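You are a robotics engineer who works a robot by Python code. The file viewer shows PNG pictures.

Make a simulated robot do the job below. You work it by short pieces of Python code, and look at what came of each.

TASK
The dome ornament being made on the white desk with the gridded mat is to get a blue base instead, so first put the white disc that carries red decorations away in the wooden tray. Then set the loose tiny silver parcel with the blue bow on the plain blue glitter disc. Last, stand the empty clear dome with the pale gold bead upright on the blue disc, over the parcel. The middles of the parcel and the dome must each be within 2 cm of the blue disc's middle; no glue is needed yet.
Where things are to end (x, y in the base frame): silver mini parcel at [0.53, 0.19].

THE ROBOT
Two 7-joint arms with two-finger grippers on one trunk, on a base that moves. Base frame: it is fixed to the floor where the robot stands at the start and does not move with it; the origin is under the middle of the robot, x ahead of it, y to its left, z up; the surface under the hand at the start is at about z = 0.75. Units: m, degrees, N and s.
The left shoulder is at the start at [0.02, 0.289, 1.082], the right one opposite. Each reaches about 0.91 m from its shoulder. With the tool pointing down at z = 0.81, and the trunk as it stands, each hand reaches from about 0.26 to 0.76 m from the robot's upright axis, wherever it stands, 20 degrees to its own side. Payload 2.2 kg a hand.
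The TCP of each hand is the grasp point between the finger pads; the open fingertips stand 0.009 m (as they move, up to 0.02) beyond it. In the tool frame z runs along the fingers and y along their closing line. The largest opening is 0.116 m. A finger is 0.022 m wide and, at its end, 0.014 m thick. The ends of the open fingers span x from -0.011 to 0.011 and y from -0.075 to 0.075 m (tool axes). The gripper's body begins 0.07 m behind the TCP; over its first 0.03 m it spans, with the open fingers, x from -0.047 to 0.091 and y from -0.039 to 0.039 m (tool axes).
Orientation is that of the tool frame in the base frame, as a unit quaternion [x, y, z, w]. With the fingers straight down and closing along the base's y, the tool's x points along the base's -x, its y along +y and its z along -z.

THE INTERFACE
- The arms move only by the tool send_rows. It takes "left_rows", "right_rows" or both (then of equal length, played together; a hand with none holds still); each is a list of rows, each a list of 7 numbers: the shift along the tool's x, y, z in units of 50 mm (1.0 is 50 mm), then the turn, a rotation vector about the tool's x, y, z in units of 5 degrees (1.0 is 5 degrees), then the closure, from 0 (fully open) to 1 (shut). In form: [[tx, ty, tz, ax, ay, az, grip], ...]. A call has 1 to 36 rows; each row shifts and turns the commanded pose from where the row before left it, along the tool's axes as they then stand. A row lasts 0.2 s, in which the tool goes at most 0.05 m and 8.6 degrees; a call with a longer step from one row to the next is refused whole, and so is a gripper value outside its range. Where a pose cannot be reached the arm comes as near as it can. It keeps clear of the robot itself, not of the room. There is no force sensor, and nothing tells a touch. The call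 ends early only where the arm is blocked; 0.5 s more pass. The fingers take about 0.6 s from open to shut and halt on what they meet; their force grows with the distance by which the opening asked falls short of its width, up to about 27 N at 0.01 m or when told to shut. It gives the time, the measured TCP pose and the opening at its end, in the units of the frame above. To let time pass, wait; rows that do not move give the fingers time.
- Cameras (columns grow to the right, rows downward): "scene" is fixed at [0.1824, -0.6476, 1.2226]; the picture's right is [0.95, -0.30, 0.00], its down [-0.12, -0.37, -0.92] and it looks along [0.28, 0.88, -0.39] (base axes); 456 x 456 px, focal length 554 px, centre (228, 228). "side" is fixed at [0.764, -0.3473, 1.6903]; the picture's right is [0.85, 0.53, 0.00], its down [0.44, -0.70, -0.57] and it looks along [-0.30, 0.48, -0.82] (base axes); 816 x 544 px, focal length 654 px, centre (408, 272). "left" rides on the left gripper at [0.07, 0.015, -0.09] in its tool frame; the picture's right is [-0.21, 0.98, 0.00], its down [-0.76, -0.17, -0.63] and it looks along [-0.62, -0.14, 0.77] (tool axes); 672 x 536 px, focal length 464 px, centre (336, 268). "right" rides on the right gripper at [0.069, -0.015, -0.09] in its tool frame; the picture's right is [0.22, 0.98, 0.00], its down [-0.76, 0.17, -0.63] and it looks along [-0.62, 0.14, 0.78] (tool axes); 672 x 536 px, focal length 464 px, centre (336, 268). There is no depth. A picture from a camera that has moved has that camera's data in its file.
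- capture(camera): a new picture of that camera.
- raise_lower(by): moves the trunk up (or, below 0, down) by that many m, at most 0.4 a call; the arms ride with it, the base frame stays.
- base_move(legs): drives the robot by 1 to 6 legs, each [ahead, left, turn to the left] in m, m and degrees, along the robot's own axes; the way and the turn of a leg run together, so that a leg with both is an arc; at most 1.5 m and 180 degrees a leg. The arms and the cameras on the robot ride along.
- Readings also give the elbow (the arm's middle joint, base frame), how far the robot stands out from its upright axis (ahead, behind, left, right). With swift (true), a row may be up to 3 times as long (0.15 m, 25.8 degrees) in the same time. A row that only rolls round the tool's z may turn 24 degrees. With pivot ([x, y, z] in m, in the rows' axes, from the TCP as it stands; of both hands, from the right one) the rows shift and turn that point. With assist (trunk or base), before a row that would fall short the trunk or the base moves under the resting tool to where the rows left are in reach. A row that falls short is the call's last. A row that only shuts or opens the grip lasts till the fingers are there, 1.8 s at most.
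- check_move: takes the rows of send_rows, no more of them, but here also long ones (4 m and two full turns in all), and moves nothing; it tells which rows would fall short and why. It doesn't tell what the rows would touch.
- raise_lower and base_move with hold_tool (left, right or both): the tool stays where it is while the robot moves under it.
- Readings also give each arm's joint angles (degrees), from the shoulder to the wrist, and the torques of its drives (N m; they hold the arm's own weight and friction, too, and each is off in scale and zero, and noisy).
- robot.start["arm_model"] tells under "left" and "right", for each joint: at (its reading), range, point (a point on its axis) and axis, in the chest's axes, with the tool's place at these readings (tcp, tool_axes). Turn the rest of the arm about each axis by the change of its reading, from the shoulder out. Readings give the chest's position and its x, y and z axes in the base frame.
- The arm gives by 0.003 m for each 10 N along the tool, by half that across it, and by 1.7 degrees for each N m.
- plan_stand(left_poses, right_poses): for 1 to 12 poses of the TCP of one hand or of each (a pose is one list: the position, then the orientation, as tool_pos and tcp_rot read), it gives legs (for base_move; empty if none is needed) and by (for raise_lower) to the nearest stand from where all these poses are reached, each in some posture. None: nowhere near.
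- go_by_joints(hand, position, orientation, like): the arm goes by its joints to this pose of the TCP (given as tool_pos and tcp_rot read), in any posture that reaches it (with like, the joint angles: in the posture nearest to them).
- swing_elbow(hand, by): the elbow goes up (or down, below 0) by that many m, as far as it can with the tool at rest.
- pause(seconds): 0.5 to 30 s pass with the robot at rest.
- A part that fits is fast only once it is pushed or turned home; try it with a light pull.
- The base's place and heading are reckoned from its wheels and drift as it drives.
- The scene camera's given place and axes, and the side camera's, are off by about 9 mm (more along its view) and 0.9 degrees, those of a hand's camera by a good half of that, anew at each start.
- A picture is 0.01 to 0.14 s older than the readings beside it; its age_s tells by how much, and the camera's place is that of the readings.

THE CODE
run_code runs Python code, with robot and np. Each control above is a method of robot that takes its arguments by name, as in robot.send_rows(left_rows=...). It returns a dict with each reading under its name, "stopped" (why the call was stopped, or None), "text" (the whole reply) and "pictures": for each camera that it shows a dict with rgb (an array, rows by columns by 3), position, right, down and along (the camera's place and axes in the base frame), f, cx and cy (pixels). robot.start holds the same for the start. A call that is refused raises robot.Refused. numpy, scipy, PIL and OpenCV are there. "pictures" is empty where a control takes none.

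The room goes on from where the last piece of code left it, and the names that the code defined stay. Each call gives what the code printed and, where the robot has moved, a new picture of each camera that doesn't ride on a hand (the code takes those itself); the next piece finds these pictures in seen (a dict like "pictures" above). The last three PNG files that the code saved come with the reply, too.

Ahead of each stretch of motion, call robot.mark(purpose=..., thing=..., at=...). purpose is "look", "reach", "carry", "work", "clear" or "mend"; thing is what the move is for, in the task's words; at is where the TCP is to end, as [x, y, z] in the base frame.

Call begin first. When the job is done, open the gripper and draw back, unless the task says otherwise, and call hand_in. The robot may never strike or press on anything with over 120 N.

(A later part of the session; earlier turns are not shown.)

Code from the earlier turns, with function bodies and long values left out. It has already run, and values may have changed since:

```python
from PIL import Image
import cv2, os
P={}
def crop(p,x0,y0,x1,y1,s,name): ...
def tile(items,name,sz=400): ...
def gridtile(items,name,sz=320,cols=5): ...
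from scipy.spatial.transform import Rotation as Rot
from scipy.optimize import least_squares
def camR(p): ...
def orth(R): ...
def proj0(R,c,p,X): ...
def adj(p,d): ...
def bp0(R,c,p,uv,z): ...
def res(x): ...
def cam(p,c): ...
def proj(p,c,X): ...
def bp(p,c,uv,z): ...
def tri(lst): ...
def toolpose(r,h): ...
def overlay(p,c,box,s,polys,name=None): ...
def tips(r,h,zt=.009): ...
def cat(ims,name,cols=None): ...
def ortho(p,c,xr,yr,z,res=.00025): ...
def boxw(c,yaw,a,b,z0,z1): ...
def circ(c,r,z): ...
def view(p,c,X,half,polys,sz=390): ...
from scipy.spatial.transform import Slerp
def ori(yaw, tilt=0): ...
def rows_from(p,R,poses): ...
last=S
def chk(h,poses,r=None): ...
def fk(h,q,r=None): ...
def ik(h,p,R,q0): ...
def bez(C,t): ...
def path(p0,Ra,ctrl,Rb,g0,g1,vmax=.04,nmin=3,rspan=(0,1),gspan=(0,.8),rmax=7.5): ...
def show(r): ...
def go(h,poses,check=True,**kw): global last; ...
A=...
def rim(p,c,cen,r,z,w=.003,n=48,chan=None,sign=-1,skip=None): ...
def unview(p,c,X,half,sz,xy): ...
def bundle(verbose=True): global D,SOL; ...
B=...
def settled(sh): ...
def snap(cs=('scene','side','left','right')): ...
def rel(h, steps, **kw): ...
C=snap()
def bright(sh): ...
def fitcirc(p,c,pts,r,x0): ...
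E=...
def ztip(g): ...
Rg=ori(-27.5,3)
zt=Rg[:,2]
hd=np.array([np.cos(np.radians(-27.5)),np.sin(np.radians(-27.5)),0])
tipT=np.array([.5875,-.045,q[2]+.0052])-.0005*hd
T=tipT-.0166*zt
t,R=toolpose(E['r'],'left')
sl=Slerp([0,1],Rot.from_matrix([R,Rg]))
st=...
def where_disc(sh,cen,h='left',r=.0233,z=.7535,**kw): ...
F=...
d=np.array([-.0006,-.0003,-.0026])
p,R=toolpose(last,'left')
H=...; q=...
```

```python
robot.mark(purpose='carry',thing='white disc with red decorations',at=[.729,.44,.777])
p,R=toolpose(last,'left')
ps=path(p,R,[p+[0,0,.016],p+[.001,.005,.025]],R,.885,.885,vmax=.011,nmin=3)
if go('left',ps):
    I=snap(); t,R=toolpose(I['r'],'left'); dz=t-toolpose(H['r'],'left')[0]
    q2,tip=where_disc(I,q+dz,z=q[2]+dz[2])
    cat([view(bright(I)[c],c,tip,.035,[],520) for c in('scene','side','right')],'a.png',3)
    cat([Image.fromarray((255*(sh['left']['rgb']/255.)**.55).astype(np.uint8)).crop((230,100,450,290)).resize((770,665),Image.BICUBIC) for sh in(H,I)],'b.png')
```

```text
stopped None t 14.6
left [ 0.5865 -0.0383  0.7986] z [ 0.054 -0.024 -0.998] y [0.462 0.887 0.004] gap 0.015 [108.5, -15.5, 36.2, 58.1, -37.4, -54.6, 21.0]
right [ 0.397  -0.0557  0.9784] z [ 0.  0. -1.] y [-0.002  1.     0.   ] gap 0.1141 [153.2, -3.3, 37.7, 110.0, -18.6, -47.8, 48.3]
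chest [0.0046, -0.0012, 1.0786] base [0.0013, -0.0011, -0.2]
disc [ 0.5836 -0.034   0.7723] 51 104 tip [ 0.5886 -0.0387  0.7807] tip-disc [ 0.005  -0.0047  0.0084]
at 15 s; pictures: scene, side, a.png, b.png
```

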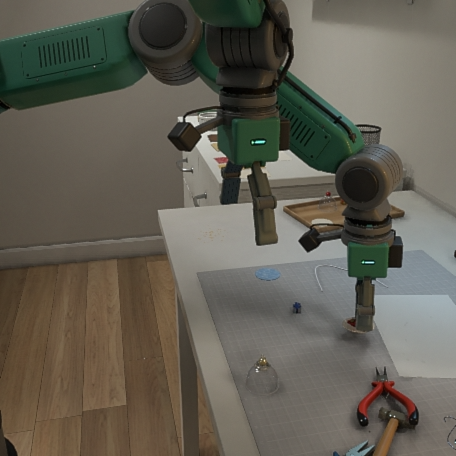

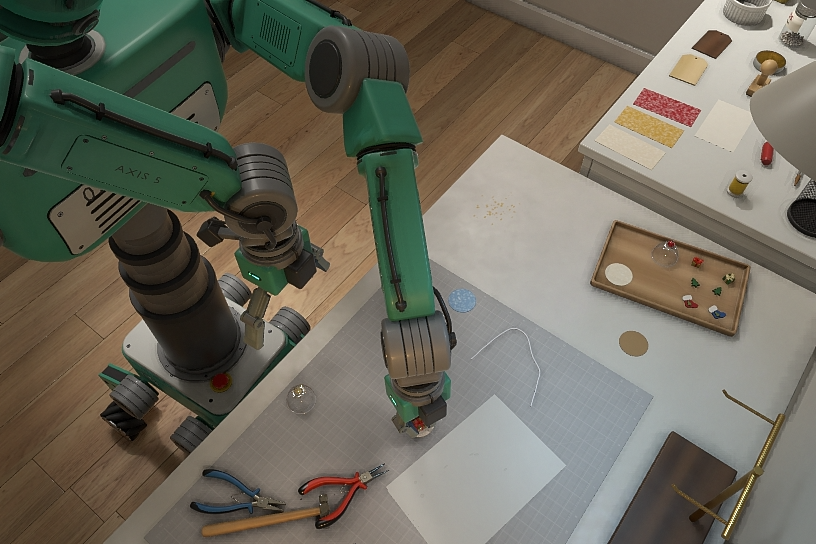

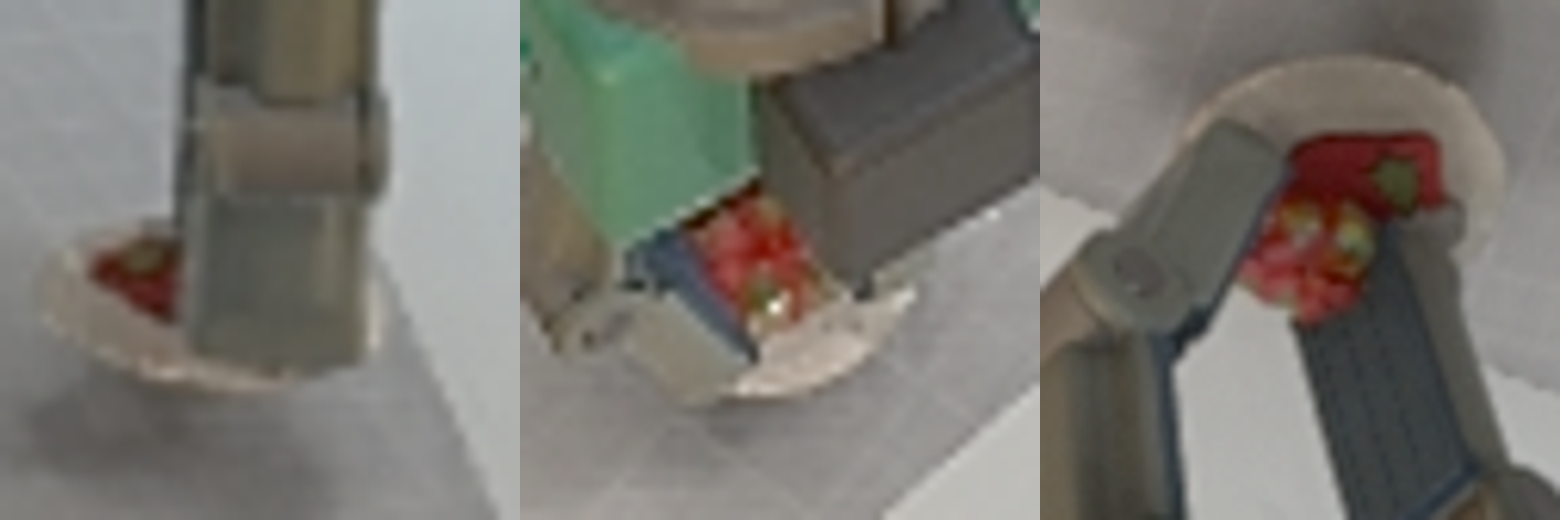

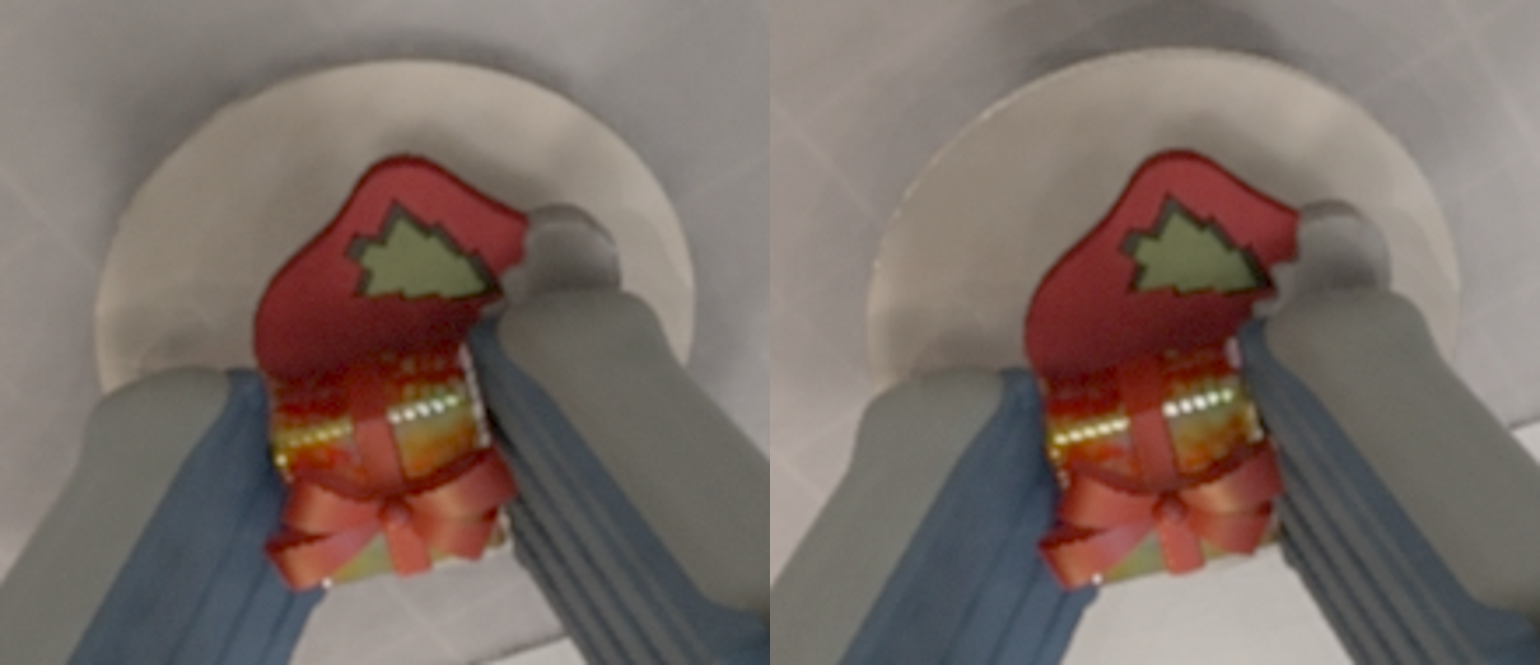

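```python
import time
time.sleep(1.0)
J=snap()
def shift(a,b,box):
    x0,y0,x1,y1=box; f=lambda p:cv2.cvtColor(p['rgb'],cv2.COLOR_RGB2GRAY).astype(np.float32)
    W=np.eye(2,3,dtype=np.float32); W[:,2]=[x0,y0]
    cc,W=cv2.findTransformECC(f(a)[y0:y1,x0:x1],f(b),W,cv2.MOTION_TRANSLATION); return (W[:,2]-[x0,y0]).round(2),round(cc,3)
for a,b_ in[(H,I),(I,J)]:
    print([shift(a['left'],b_['left'],bx) for bx in[(315,138,380,190),(312,228,368,262)]])
print(robot.capture(camera='left')['taken'] if 1 else '')
cat([ortho(P[c],c,(.675,.80),(.34,.50),z,.0003) for z in(.755,.765) for c in('side','left','scene')],'c.png',3)
```

```text
[(array([ 0.88, -1.44]), 0.982), (array([ 0.83, -1.27]), 0.963)]
[(array([0.  , 0.01]), 1.0), (array([-0.  , -0.03]), 0.998)]
at 15 s; pictures: c.png
```

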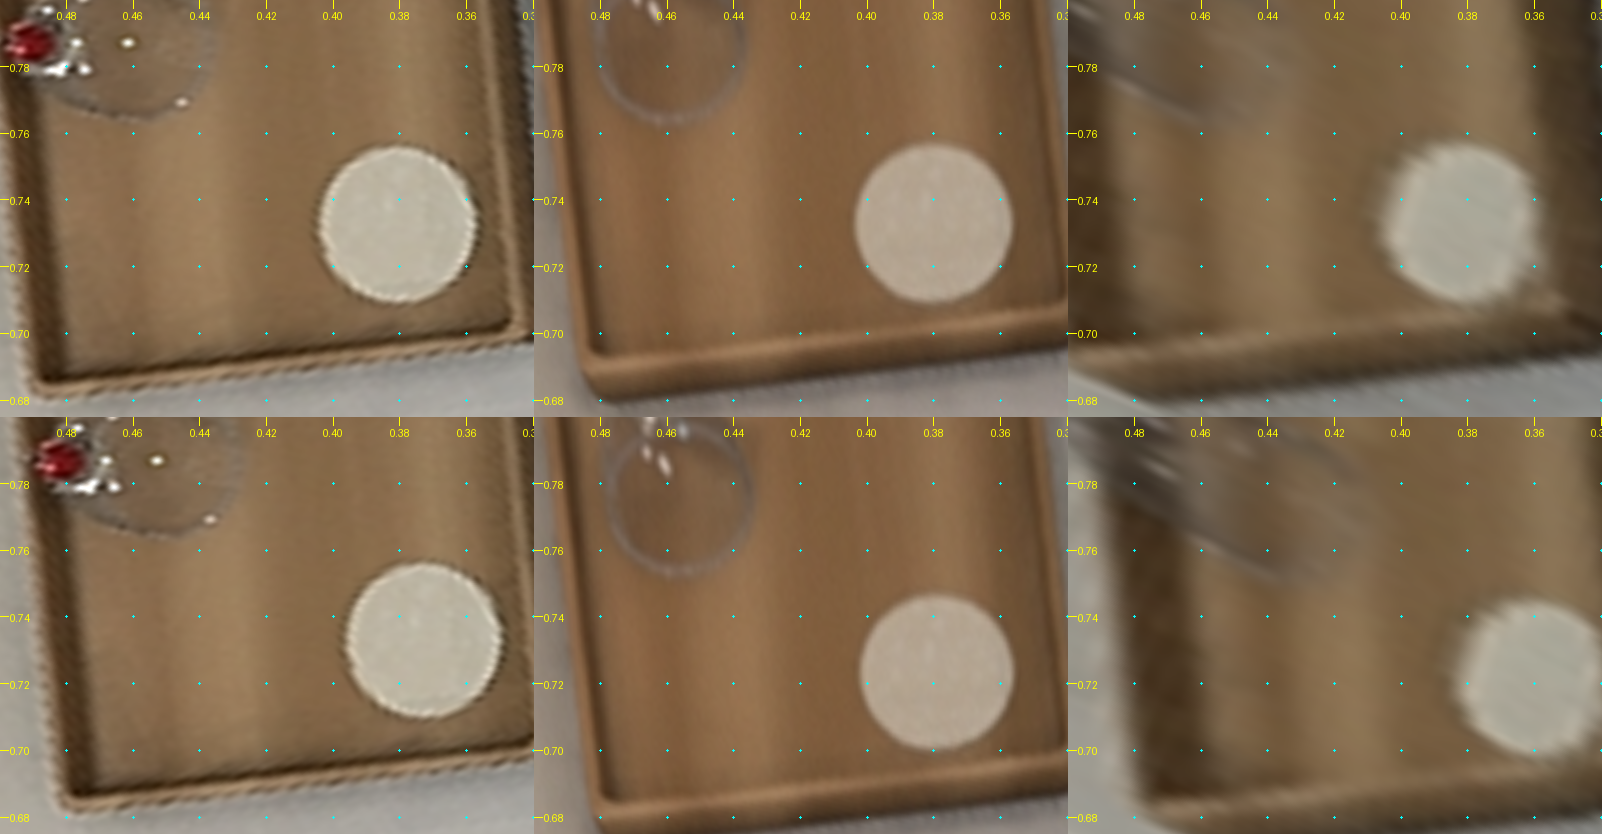

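```python
tH,RH=toolpose(H['r'],'left'); discT=RH.T@(q-tH)+[0,0,.0007]; discN=RH.T@np.array([0,0,1.]); print(discT)
Rp=ori(8,8.5)
Tp=np.array([.7255,.441,.7555+.002])-Rp@discT; print('place',Tp)
robot.mark(purpose='carry',thing='white disc with red decorations',at=list(map(float,Tp)))
p,R=toolpose(last,'left'); hov=Tp+[-.002,-.002,.022]
ps=path(p,R,[p+[.005,.03,.04],(.69,.36,.835),hov],Rp,.885,.885,vmax=.04,rspan=(0.05,.9)); print(len(ps),[round(a[0][2],3) for a in ps])
print(chk('left',ps+[(Tp,Rp,.885)]))
if go('left',ps):
    K=snap(); t,R=toolpose(K['r'],'left'); dk=t+R@discT; print(t,dk)
    print([shift(J['left'],K['left'],bx) for bx in[(315,138,380,190),(312,228,368,262)]])
    Image.fromarray(bright(K)['left']['rgb']).resize((1344,1072),Image.BICUBIC).save('l.png')
    cat([view(bright(K)[c],c,dk,.07,[circ(dk,.0233,.755)],700) for c in('scene','side')],'a.png')
```

```text
[0.00735829 0.00206286 0.02212498]
place [0.72975529 0.43951491 0.78046958]
17 [np.float64(0.805), np.float64(0.812), np.float64(0.817), np.float64(0.821), np.float64(0.825), np.float64(0.827), np.float64(0.828), np.float64(0.828), np.float64(0.827), np.float64(0.826), np.float64(0.824), np.float64(0.821), np.float64(0.817), np.float64(0.813), np.float64(0.81), np.float64(0.806), np.float64(0.802)]
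every row is in reach
stopped None t 19.2
left [0.728  0.436  0.8006] z [ 0.145  0.018 -0.989] y [-0.138  0.99  -0.002] gap 0.015 [97.3, 19.0, 27.3, 30.5, -32.1, -61.9, 4.5]
right [ 0.3951 -0.0521  0.9774] z [ 0.    -0.002 -1.   ] y [-0.002  1.    -0.002] gap 0.1141 [153.1, -3.3, 37.6, 110.4, -18.8, -47.3, 48.4]
chest [0.0055, 0.0015, 1.0808] base [0.0012, -0.0011, -0.2]
[0.72860922 0.43614973 0.80075725] [0.72425366 0.43757343 0.77780258]
[(array([-0.31,  0.59]), 0.947), (array([0.42, 0.06]), 0.841)]
at 19 s; pictures: scene, side, l.png, a.png
```

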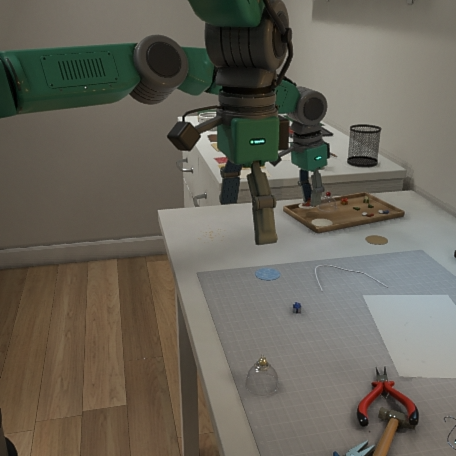

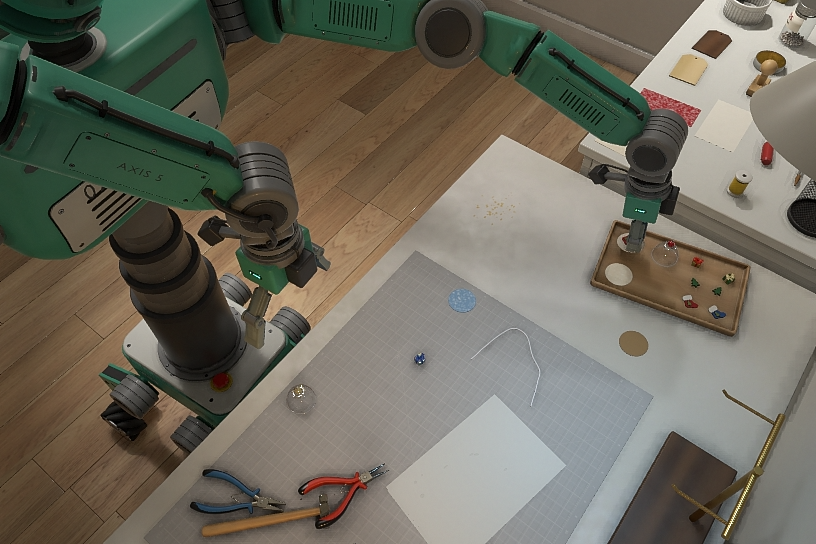

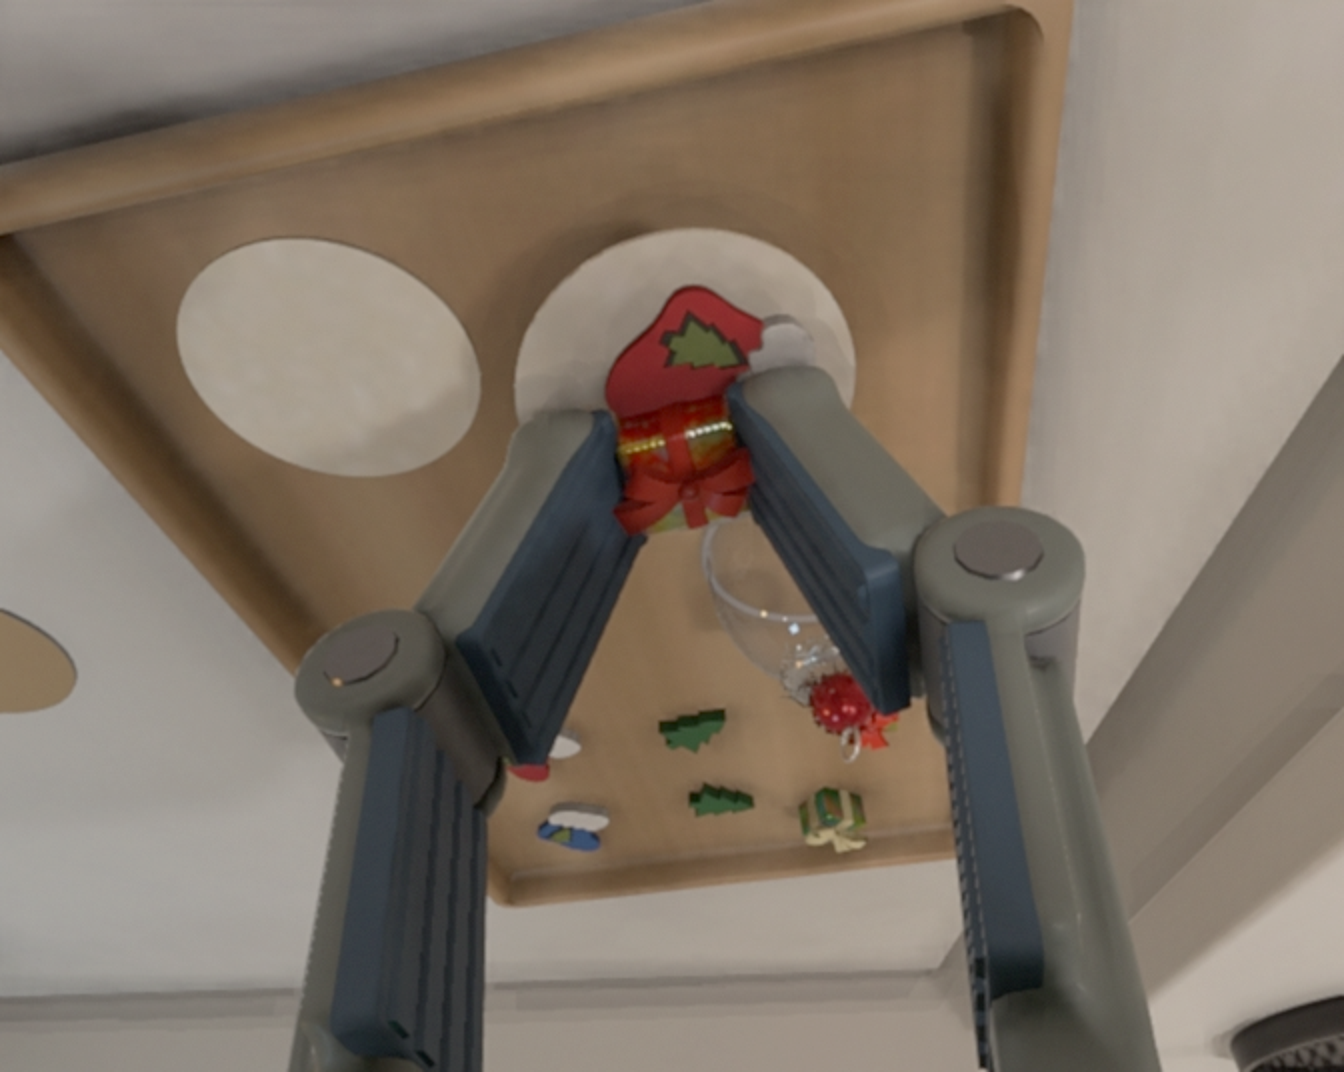

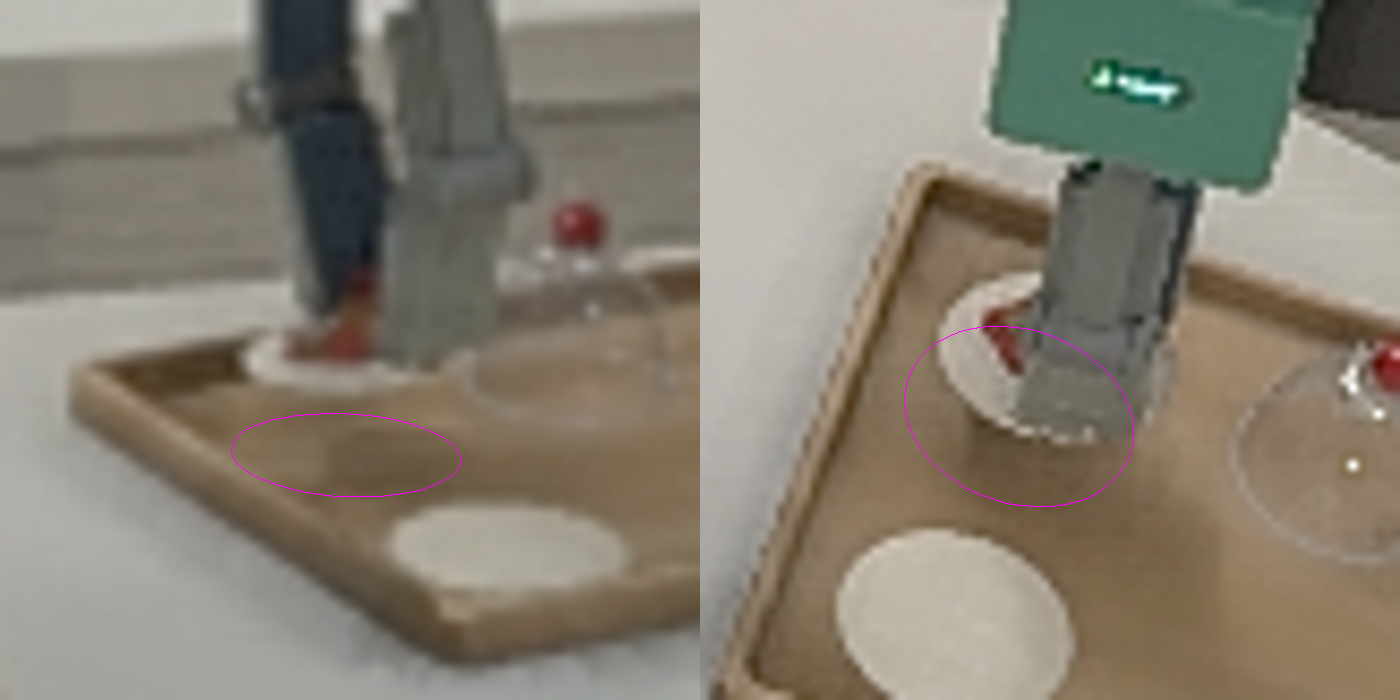

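```python
for p_,c in[(P['left'],'left'),(P['side'],'side'),(K['left'],'left')]:
    pts=rim(p_,c,(.7328,.3806),.0235,.755,w=.004,n=90); X=np.array([bp(p_,c,u,.755)[:2] for u in pts])
    s=least_squares(lambda a:(np.linalg.norm(X-a[:2],axis=1)-a[2])/.0003,[.7328,.3806,.0235],loss='cauchy',x_scale=.001); print(c,s.x)
for r_ in(.0233,.0235,.0237): print(r_,fitcirc(K['left'],'left',pts,r_,[.7328,.3806,.755]))
print(R@discN)
ortho(K['left'],'left',(.675,.80),(.34,.50),.754,.0002).save('c.png')
```

```text
left [0.73311102 0.38026679 0.02351345]
side [0.73270124 0.38090725 0.02324751]
left [0.73144926 0.38079304 0.0233758 ]
0.0233 (array([0.73117416, 0.38097447, 0.75538851]), np.int64(90), 90)
0.0235 (array([0.73192568, 0.38047863, 0.75433571]), np.int64(90), 90)
0.0237 (array([0.7326772 , 0.37998278, 0.75328291]), np.int64(90), 90)
[-8.36997896e-02  9.37655472e-04  9.96490575e-01]
at 19 s; pictures: c.png
```

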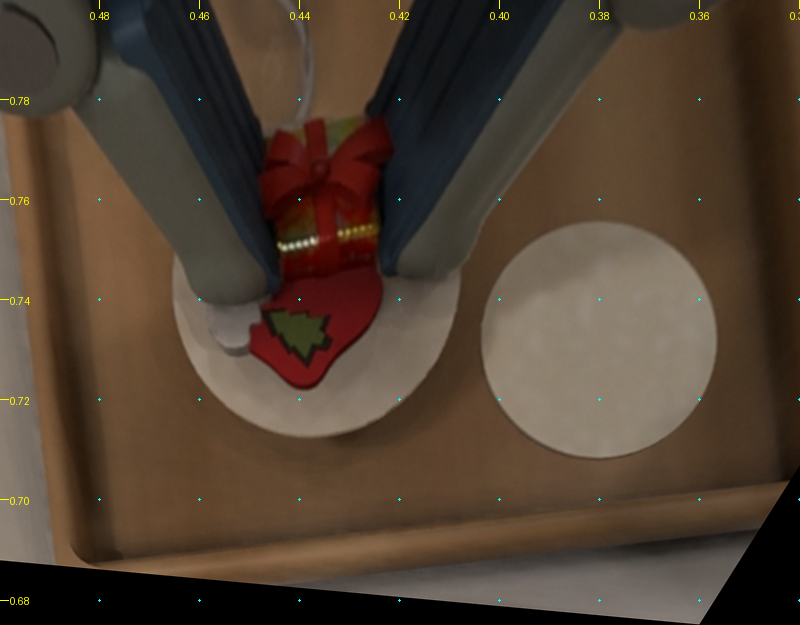

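```python
d=np.array([.001,.003,-.0212]); p,R=toolpose(last,'left')
if rel('left',[(d*[.5,.5,.25],R,.885),(d*[1,1,.55],R,.885),(d*[1,1,.78],R,.885),(d*[1,1,.93],R,.885),(d,R,.885)]):
    L=snap(); t,R=toolpose(L['r'],'left'); dk=t+R@discT; print(t,dk,last['left_joint torques'],K['raw']['left_joint torques'])
    print([shift(K['left'],L['left'],bx) for bx in[(315,138,380,190),(312,228,368,262)]])
    pts=rim(L['left'],'left',(.7315,.3808),.0233,.7554,w=.004,n=90); print(fitcirc(L['left'],'left',pts,.0233,[.7328,.3806,.755]))
    Image.fromarray(bright(L)['left']['rgb']).crop((0,0,672,400)).resize((1344,800),Image.BICUBIC).save('l.png')
    cat([view(bright(L)[c],c,dk,.07,[],700) for c in('scene','side')],'a.png')
```

```text
stopped None t 20.5
left [0.729  0.4385 0.7806] z [ 0.145  0.018 -0.989] y [-0.138  0.99  -0.002] gap 0.015 [93.4, 18.1, 27.9, 25.6, -31.1, -62.5, 2.7]
right [ 0.3949 -0.0523  0.9775] z [ 0.    -0.002 -1.   ] y [-0.002  1.    -0.002] gap 0.1141 [153.1, -3.3, 37.6, 110.4, -18.8, -47.3, 48.4]
chest [0.0053, 0.0012, 1.0809] base [0.0013, -0.0011, -0.2]
[0.73074009 0.43998277 0.78056771] [0.72633132 0.44142211 0.75762418] [27.81, 0.88, 1.01, -5.65, 0.08, -0.11, -0.04] [29.32, 0.57, 1.21, -7.22, 0.25, 0.08, -0.05]
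[(array([0.13, 0.05]), 0.999), (array([-0.01,  0.1 ]), 0.989)]
(array([0.73222304, 0.38145239, 0.75471943]), np.int64(90), 90)
at 20 s; pictures: scene, side, l.png, a.png
```

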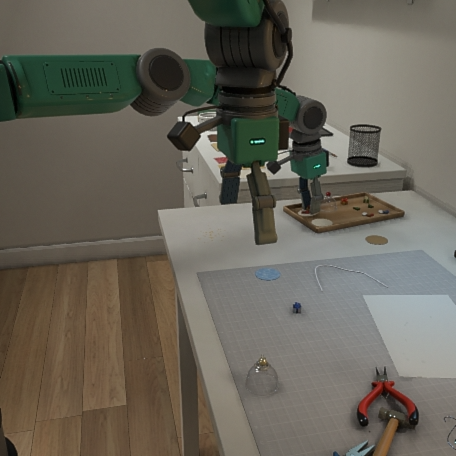

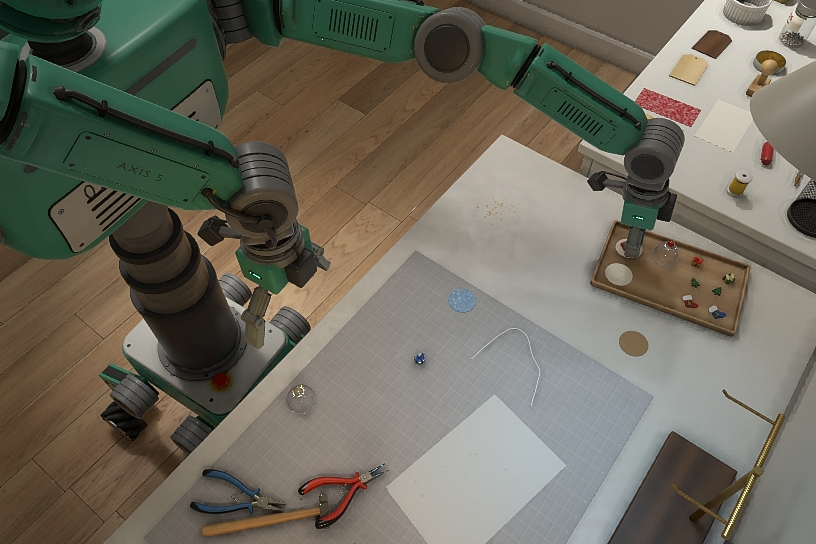

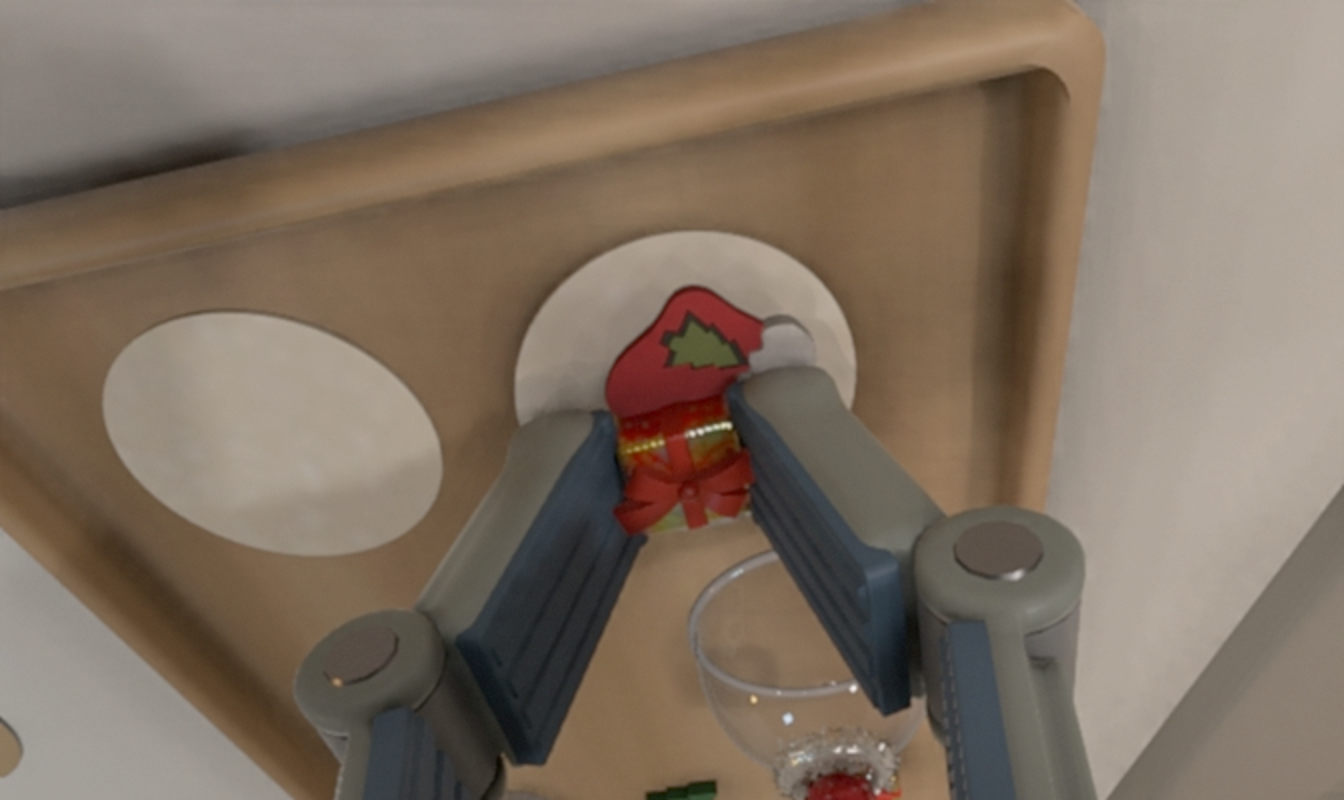

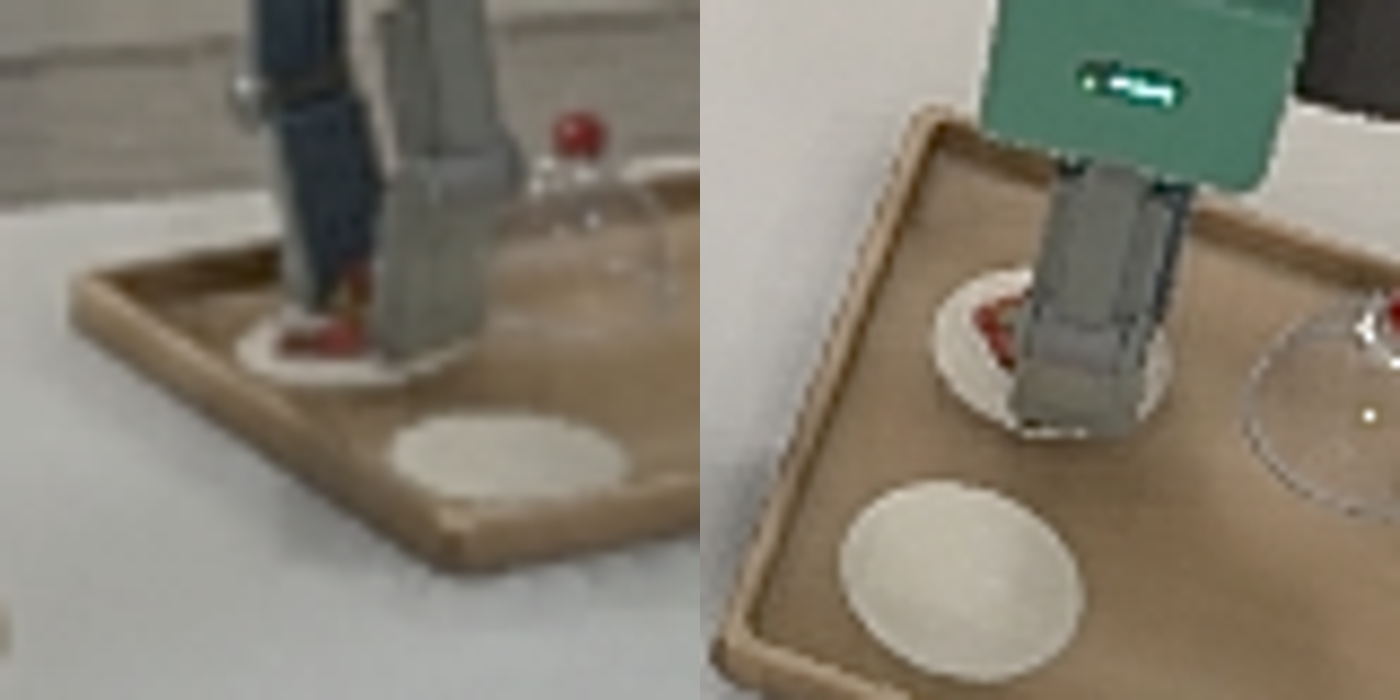

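```python
Xp,e=tri([(P['scene'],'scene',(297,309)),(P['side'],'side',(420,359.5)),(P['left'],'left',(99,200)),(P['right'],'right',(437,237))]); print(Xp,e)
Rs=ori(-28,0); hovS=np.array([Xp[0],Xp[1],.752+.0167+.03])
p,R=toolpose(last,'left')
up=np.array([-.006,-.003,.04])
st=[(p+[0,0,-.0005],R,.82),(p+[0,0,-.0005],R,.75),(p+up*[0,0,.04],R,.75),(p+up*[.2,.2,.25],R,.75),(p+up*[.5,.5,.62],R,.75),(p+up,R,.75)]
ps=path(p+up,R,[p+up+[-.02,-.03,.03],hovS+[.03,.07,.06],hovS],Rs,.75,.75,vmax=.045,rspan=(0.05,.9))
print(len(ps),chk('left',st+ps+[(hovS-[0,0,.028],Rs,.75),((.5285,.193,.80),Rs,.75),((.5285,.193,.772),Rs,.75)]))
robot.mark(purpose='clear',thing='white disc with red decorations',at=list(map(float,p+up)))
if go('left',st):
    p,R=toolpose(last,'left')
    ps=path(p,R,[p+[-.02,-.03,.03],hovS+[.03,.07,.06],hovS],Rs,.75,.75,vmax=.045,rspan=(0.05,.9))
    robot.mark(purpose='reach',thing='silver parcel with blue bow',at=[float(Xp[0]),float(Xp[1]),.771])
    if go('left',ps):
        M=snap()
        Image.fromarray(bright(M)['left']['rgb']).resize((1344,1072),Image.BICUBIC).save('l.png')
        cat([view(bright(M)[c],c,(.735,.43,.755),.08,[],700) for c in('scene','side')],'a.png')
        cat([ortho(bright(M)[c],c,(.507,.547),(.039,.079),z,.0001) for z in(.752,.761) for c in('left','right','side')],'c.png',3)
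```

```text
[0.52694695 0.0591785  0.75680662] [[-0.2, -0.0], [-0.4, 0.1], [0.6, -0.1], [-0.4, 0.8]]
13 every row is in reach
stopped None t 23.3
left [0.7218 0.4371 0.8198] z [ 0.139  0.018 -0.99 ] y [-0.14   0.99  -0.002] gap 0.0272 [101.3, 20.1, 25.7, 35.8, -32.1, -61.2, 5.9]
right [ 0.3955 -0.052   0.9772] z [ 0.    -0.002 -1.   ] y [-0.002  1.    -0.002] gap 0.1141 [153.0, -3.3, 37.5, 110.3, -18.8, -47.3, 48.4]
chest [0.0058, 0.0016, 1.0808] base [0.0012, -0.0011, -0.2]
stopped None t 27.1
left [0.5286 0.0582 0.7964] z [ 0.005  0.003 -1.   ] y [0.471 0.882 0.005] gap 0.0272 [118.6, -4.9, 32.5, 85.1, -39.7, -43.9, 23.4]
right [ 0.397  -0.0538  0.9785] z [ 0.  0. -1.] y [-0.002  1.     0.   ] gap 0.1141 [152.9, -3.5, 37.6, 110.2, -18.7, -47.4, 48.4]
chest [0.0047, -0.0, 1.0809] base [0.0012, -0.0011, -0.2]
at 27 s; pictures: scene, side, l.png, a.png, c.png
```

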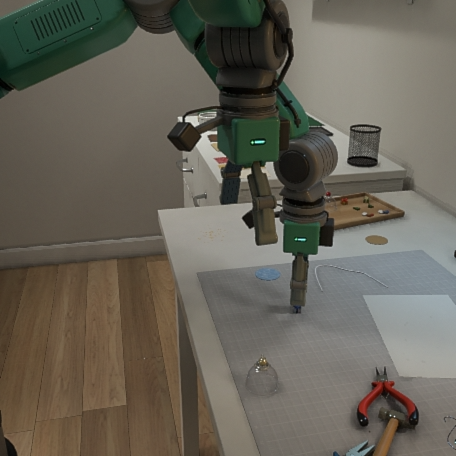

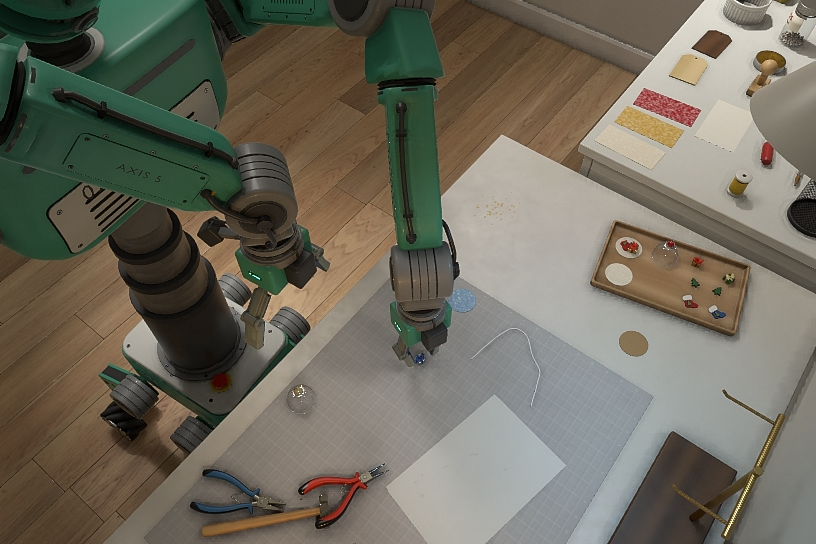

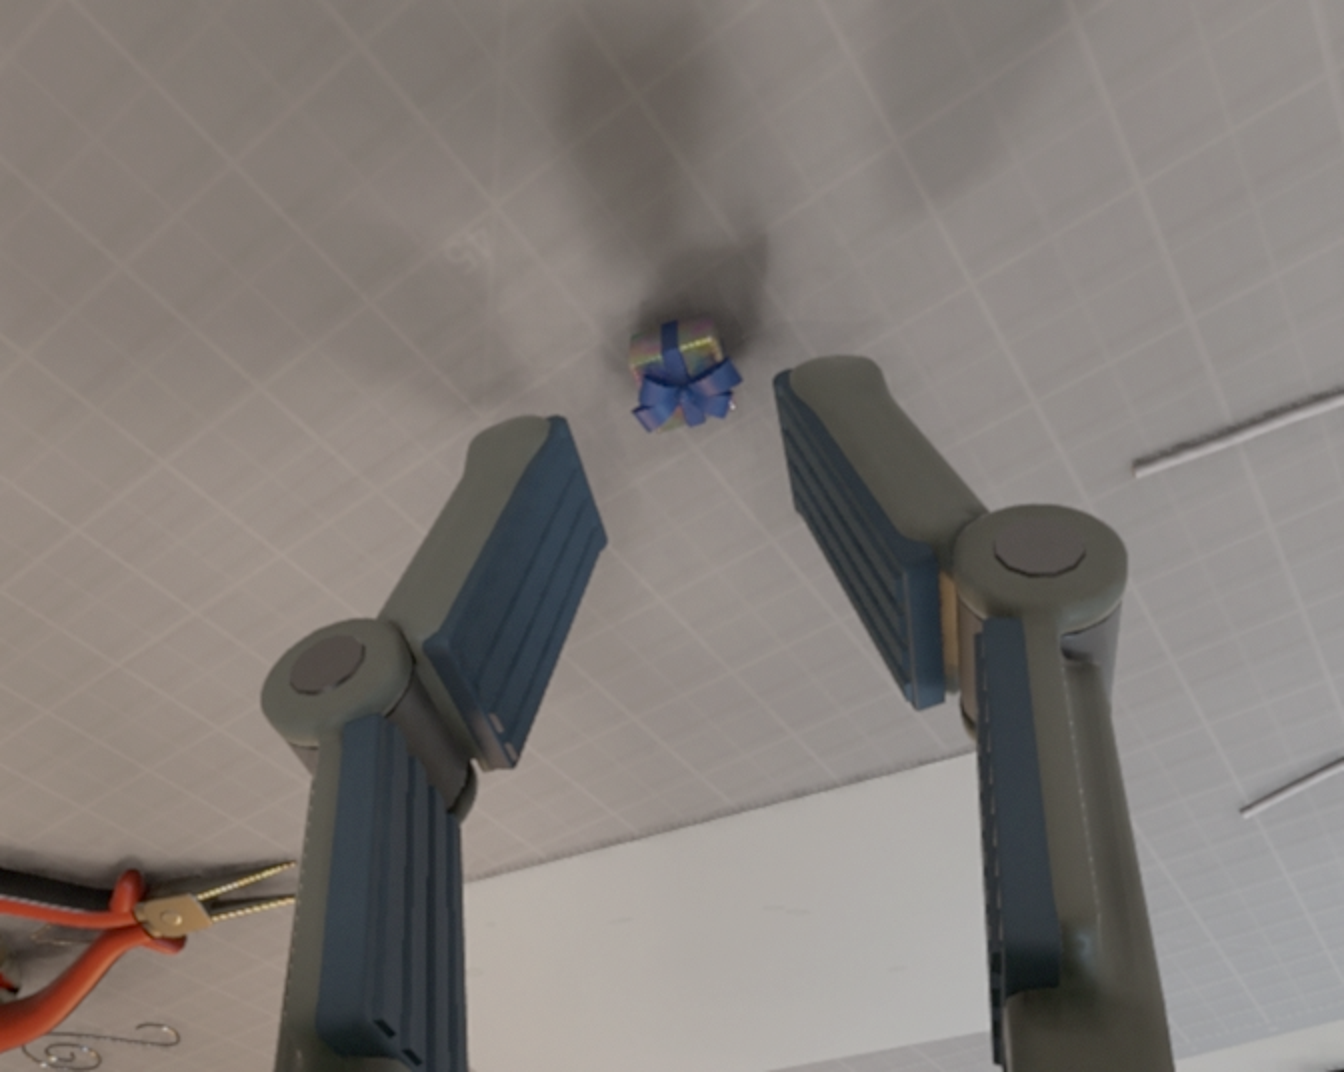

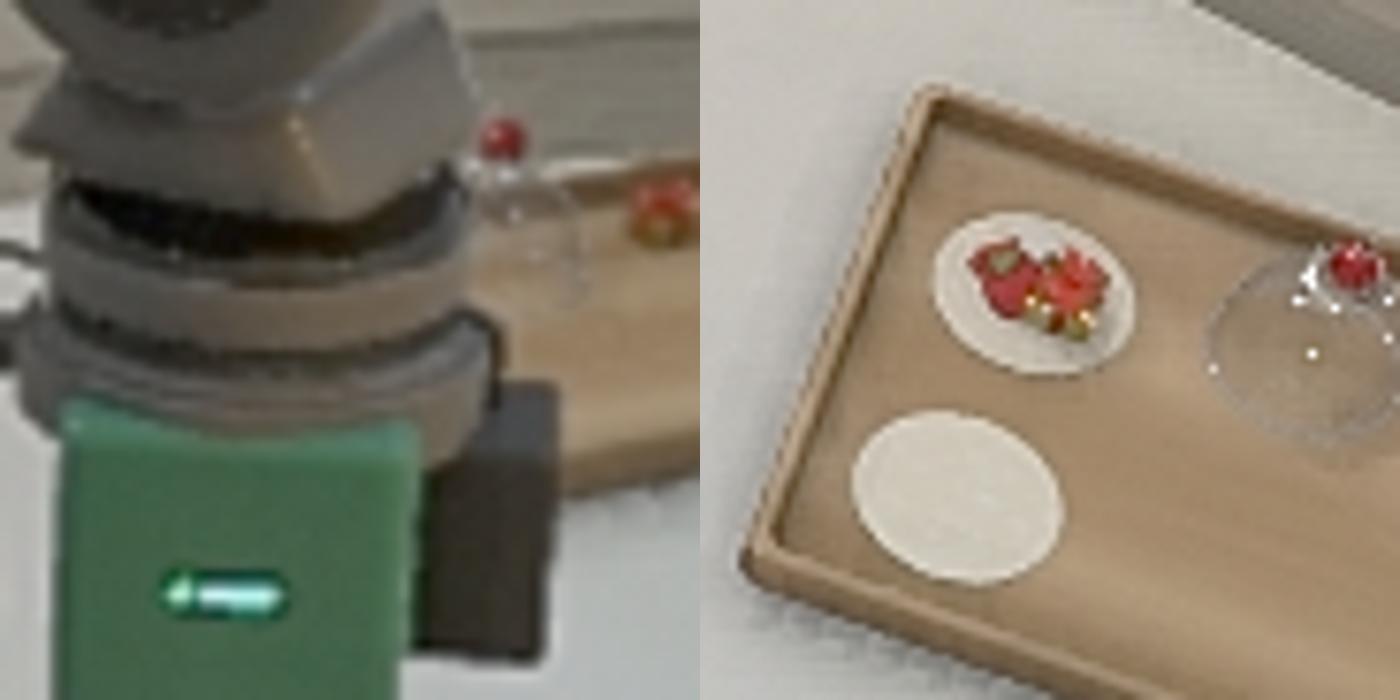

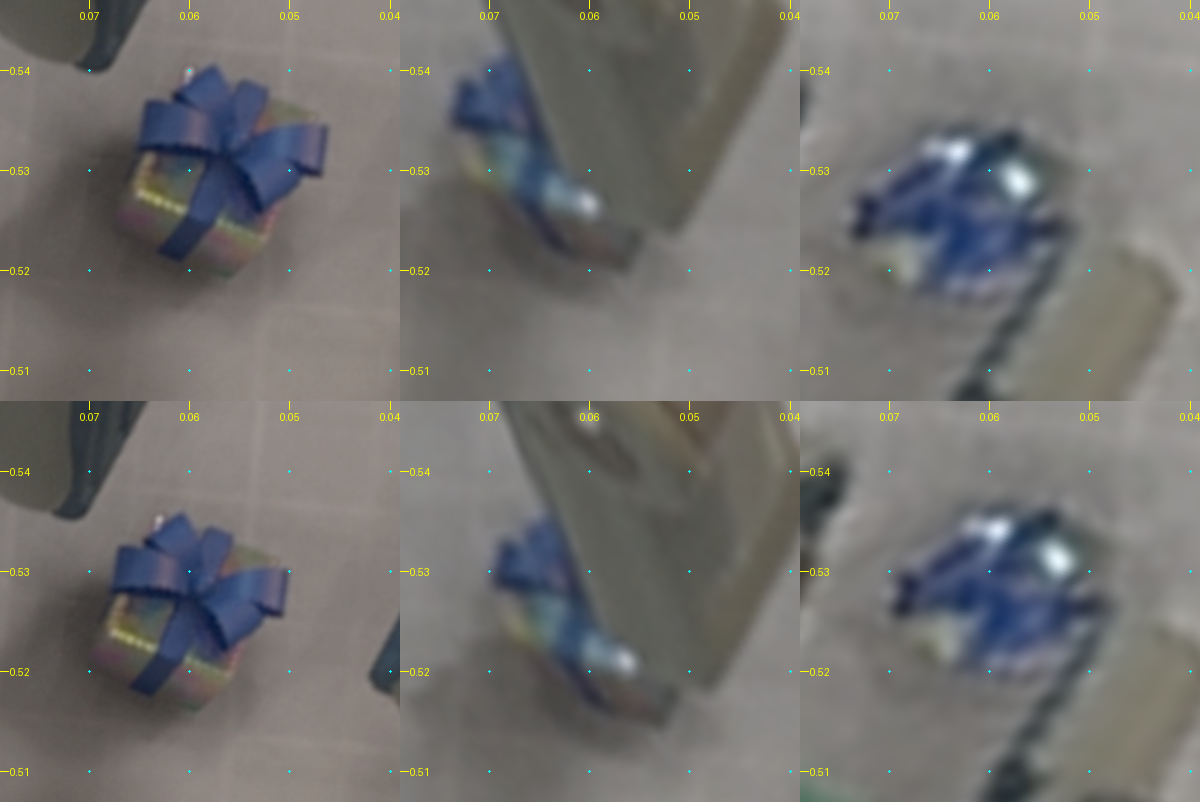

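```python
print(proj(M['left'],'left',SOL[('p','wireA')])*2,proj(M['left'],'left',SOL[('p','wireB')])*2)
t,R=toolpose(M['r'],'left'); Rs=ori(-26.5,0)
T=np.array([.5274,.0588,.7548+.0167]); d=T-t; print(t,d)
sl=Slerp([0,1],Rot.from_matrix([R,Rs]))
if rel('left',[(d*[.6,.6,.22],sl(.6).as_matrix(),.75),(d*[1,1,.52],Rs,.75),(d*[1,1,.76],Rs,.75),(d*[1,1,.92],Rs,.75),(d,Rs,.75)]):
    N=snap(); t,R=toolpose(N['r'],'left'); tip=t+.0167*R[:,2]; print(tip,last['left_joint torques'],M['raw']['left_joint torques'])
    bs=boxw((.5274,.0588),-26,.013,.013,.752,.7605)
    cat([view(bright(N)[c],c,tip,.03,q_,500) for q_ in([],bs+tips(N['r'],'left',.0167)) for c in('scene','right','left')],'a.png',3)
```

```text
[1131.15463182  475.38754144] [1238.48523911  814.65132691]
[0.52824015 0.05854686 0.7964708 ] [-0.00084015  0.00025314 -0.0249708 ]
stopped None t 28.2
left [0.5266 0.06   0.7717] z [-0.001 -0.006 -1.   ] y [ 0.446  0.895 -0.006] gap 0.0269 [116.0, -5.2, 31.6, 84.4, -40.5, -42.0, 25.4]
right [ 0.3968 -0.0538  0.9788] z [ 0.  0. -1.] y [-0.002  1.     0.   ] gap 0.1141 [153.0, -3.5, 37.6, 110.1, -18.7, -47.5, 48.4]
chest [0.0037, 0.0006, 1.0809] base [0.0012, -0.0011, -0.2]
[0.52741154 0.05947306 0.75536948] [23.46, 3.97, 1.94, -5.18, 0.06, 0.0, -0.12] [24.91, 5.48, 2.74, -5.41, 0.18, -0.1, -0.04]
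at 28 s; pictures: scene, side, a.png
```

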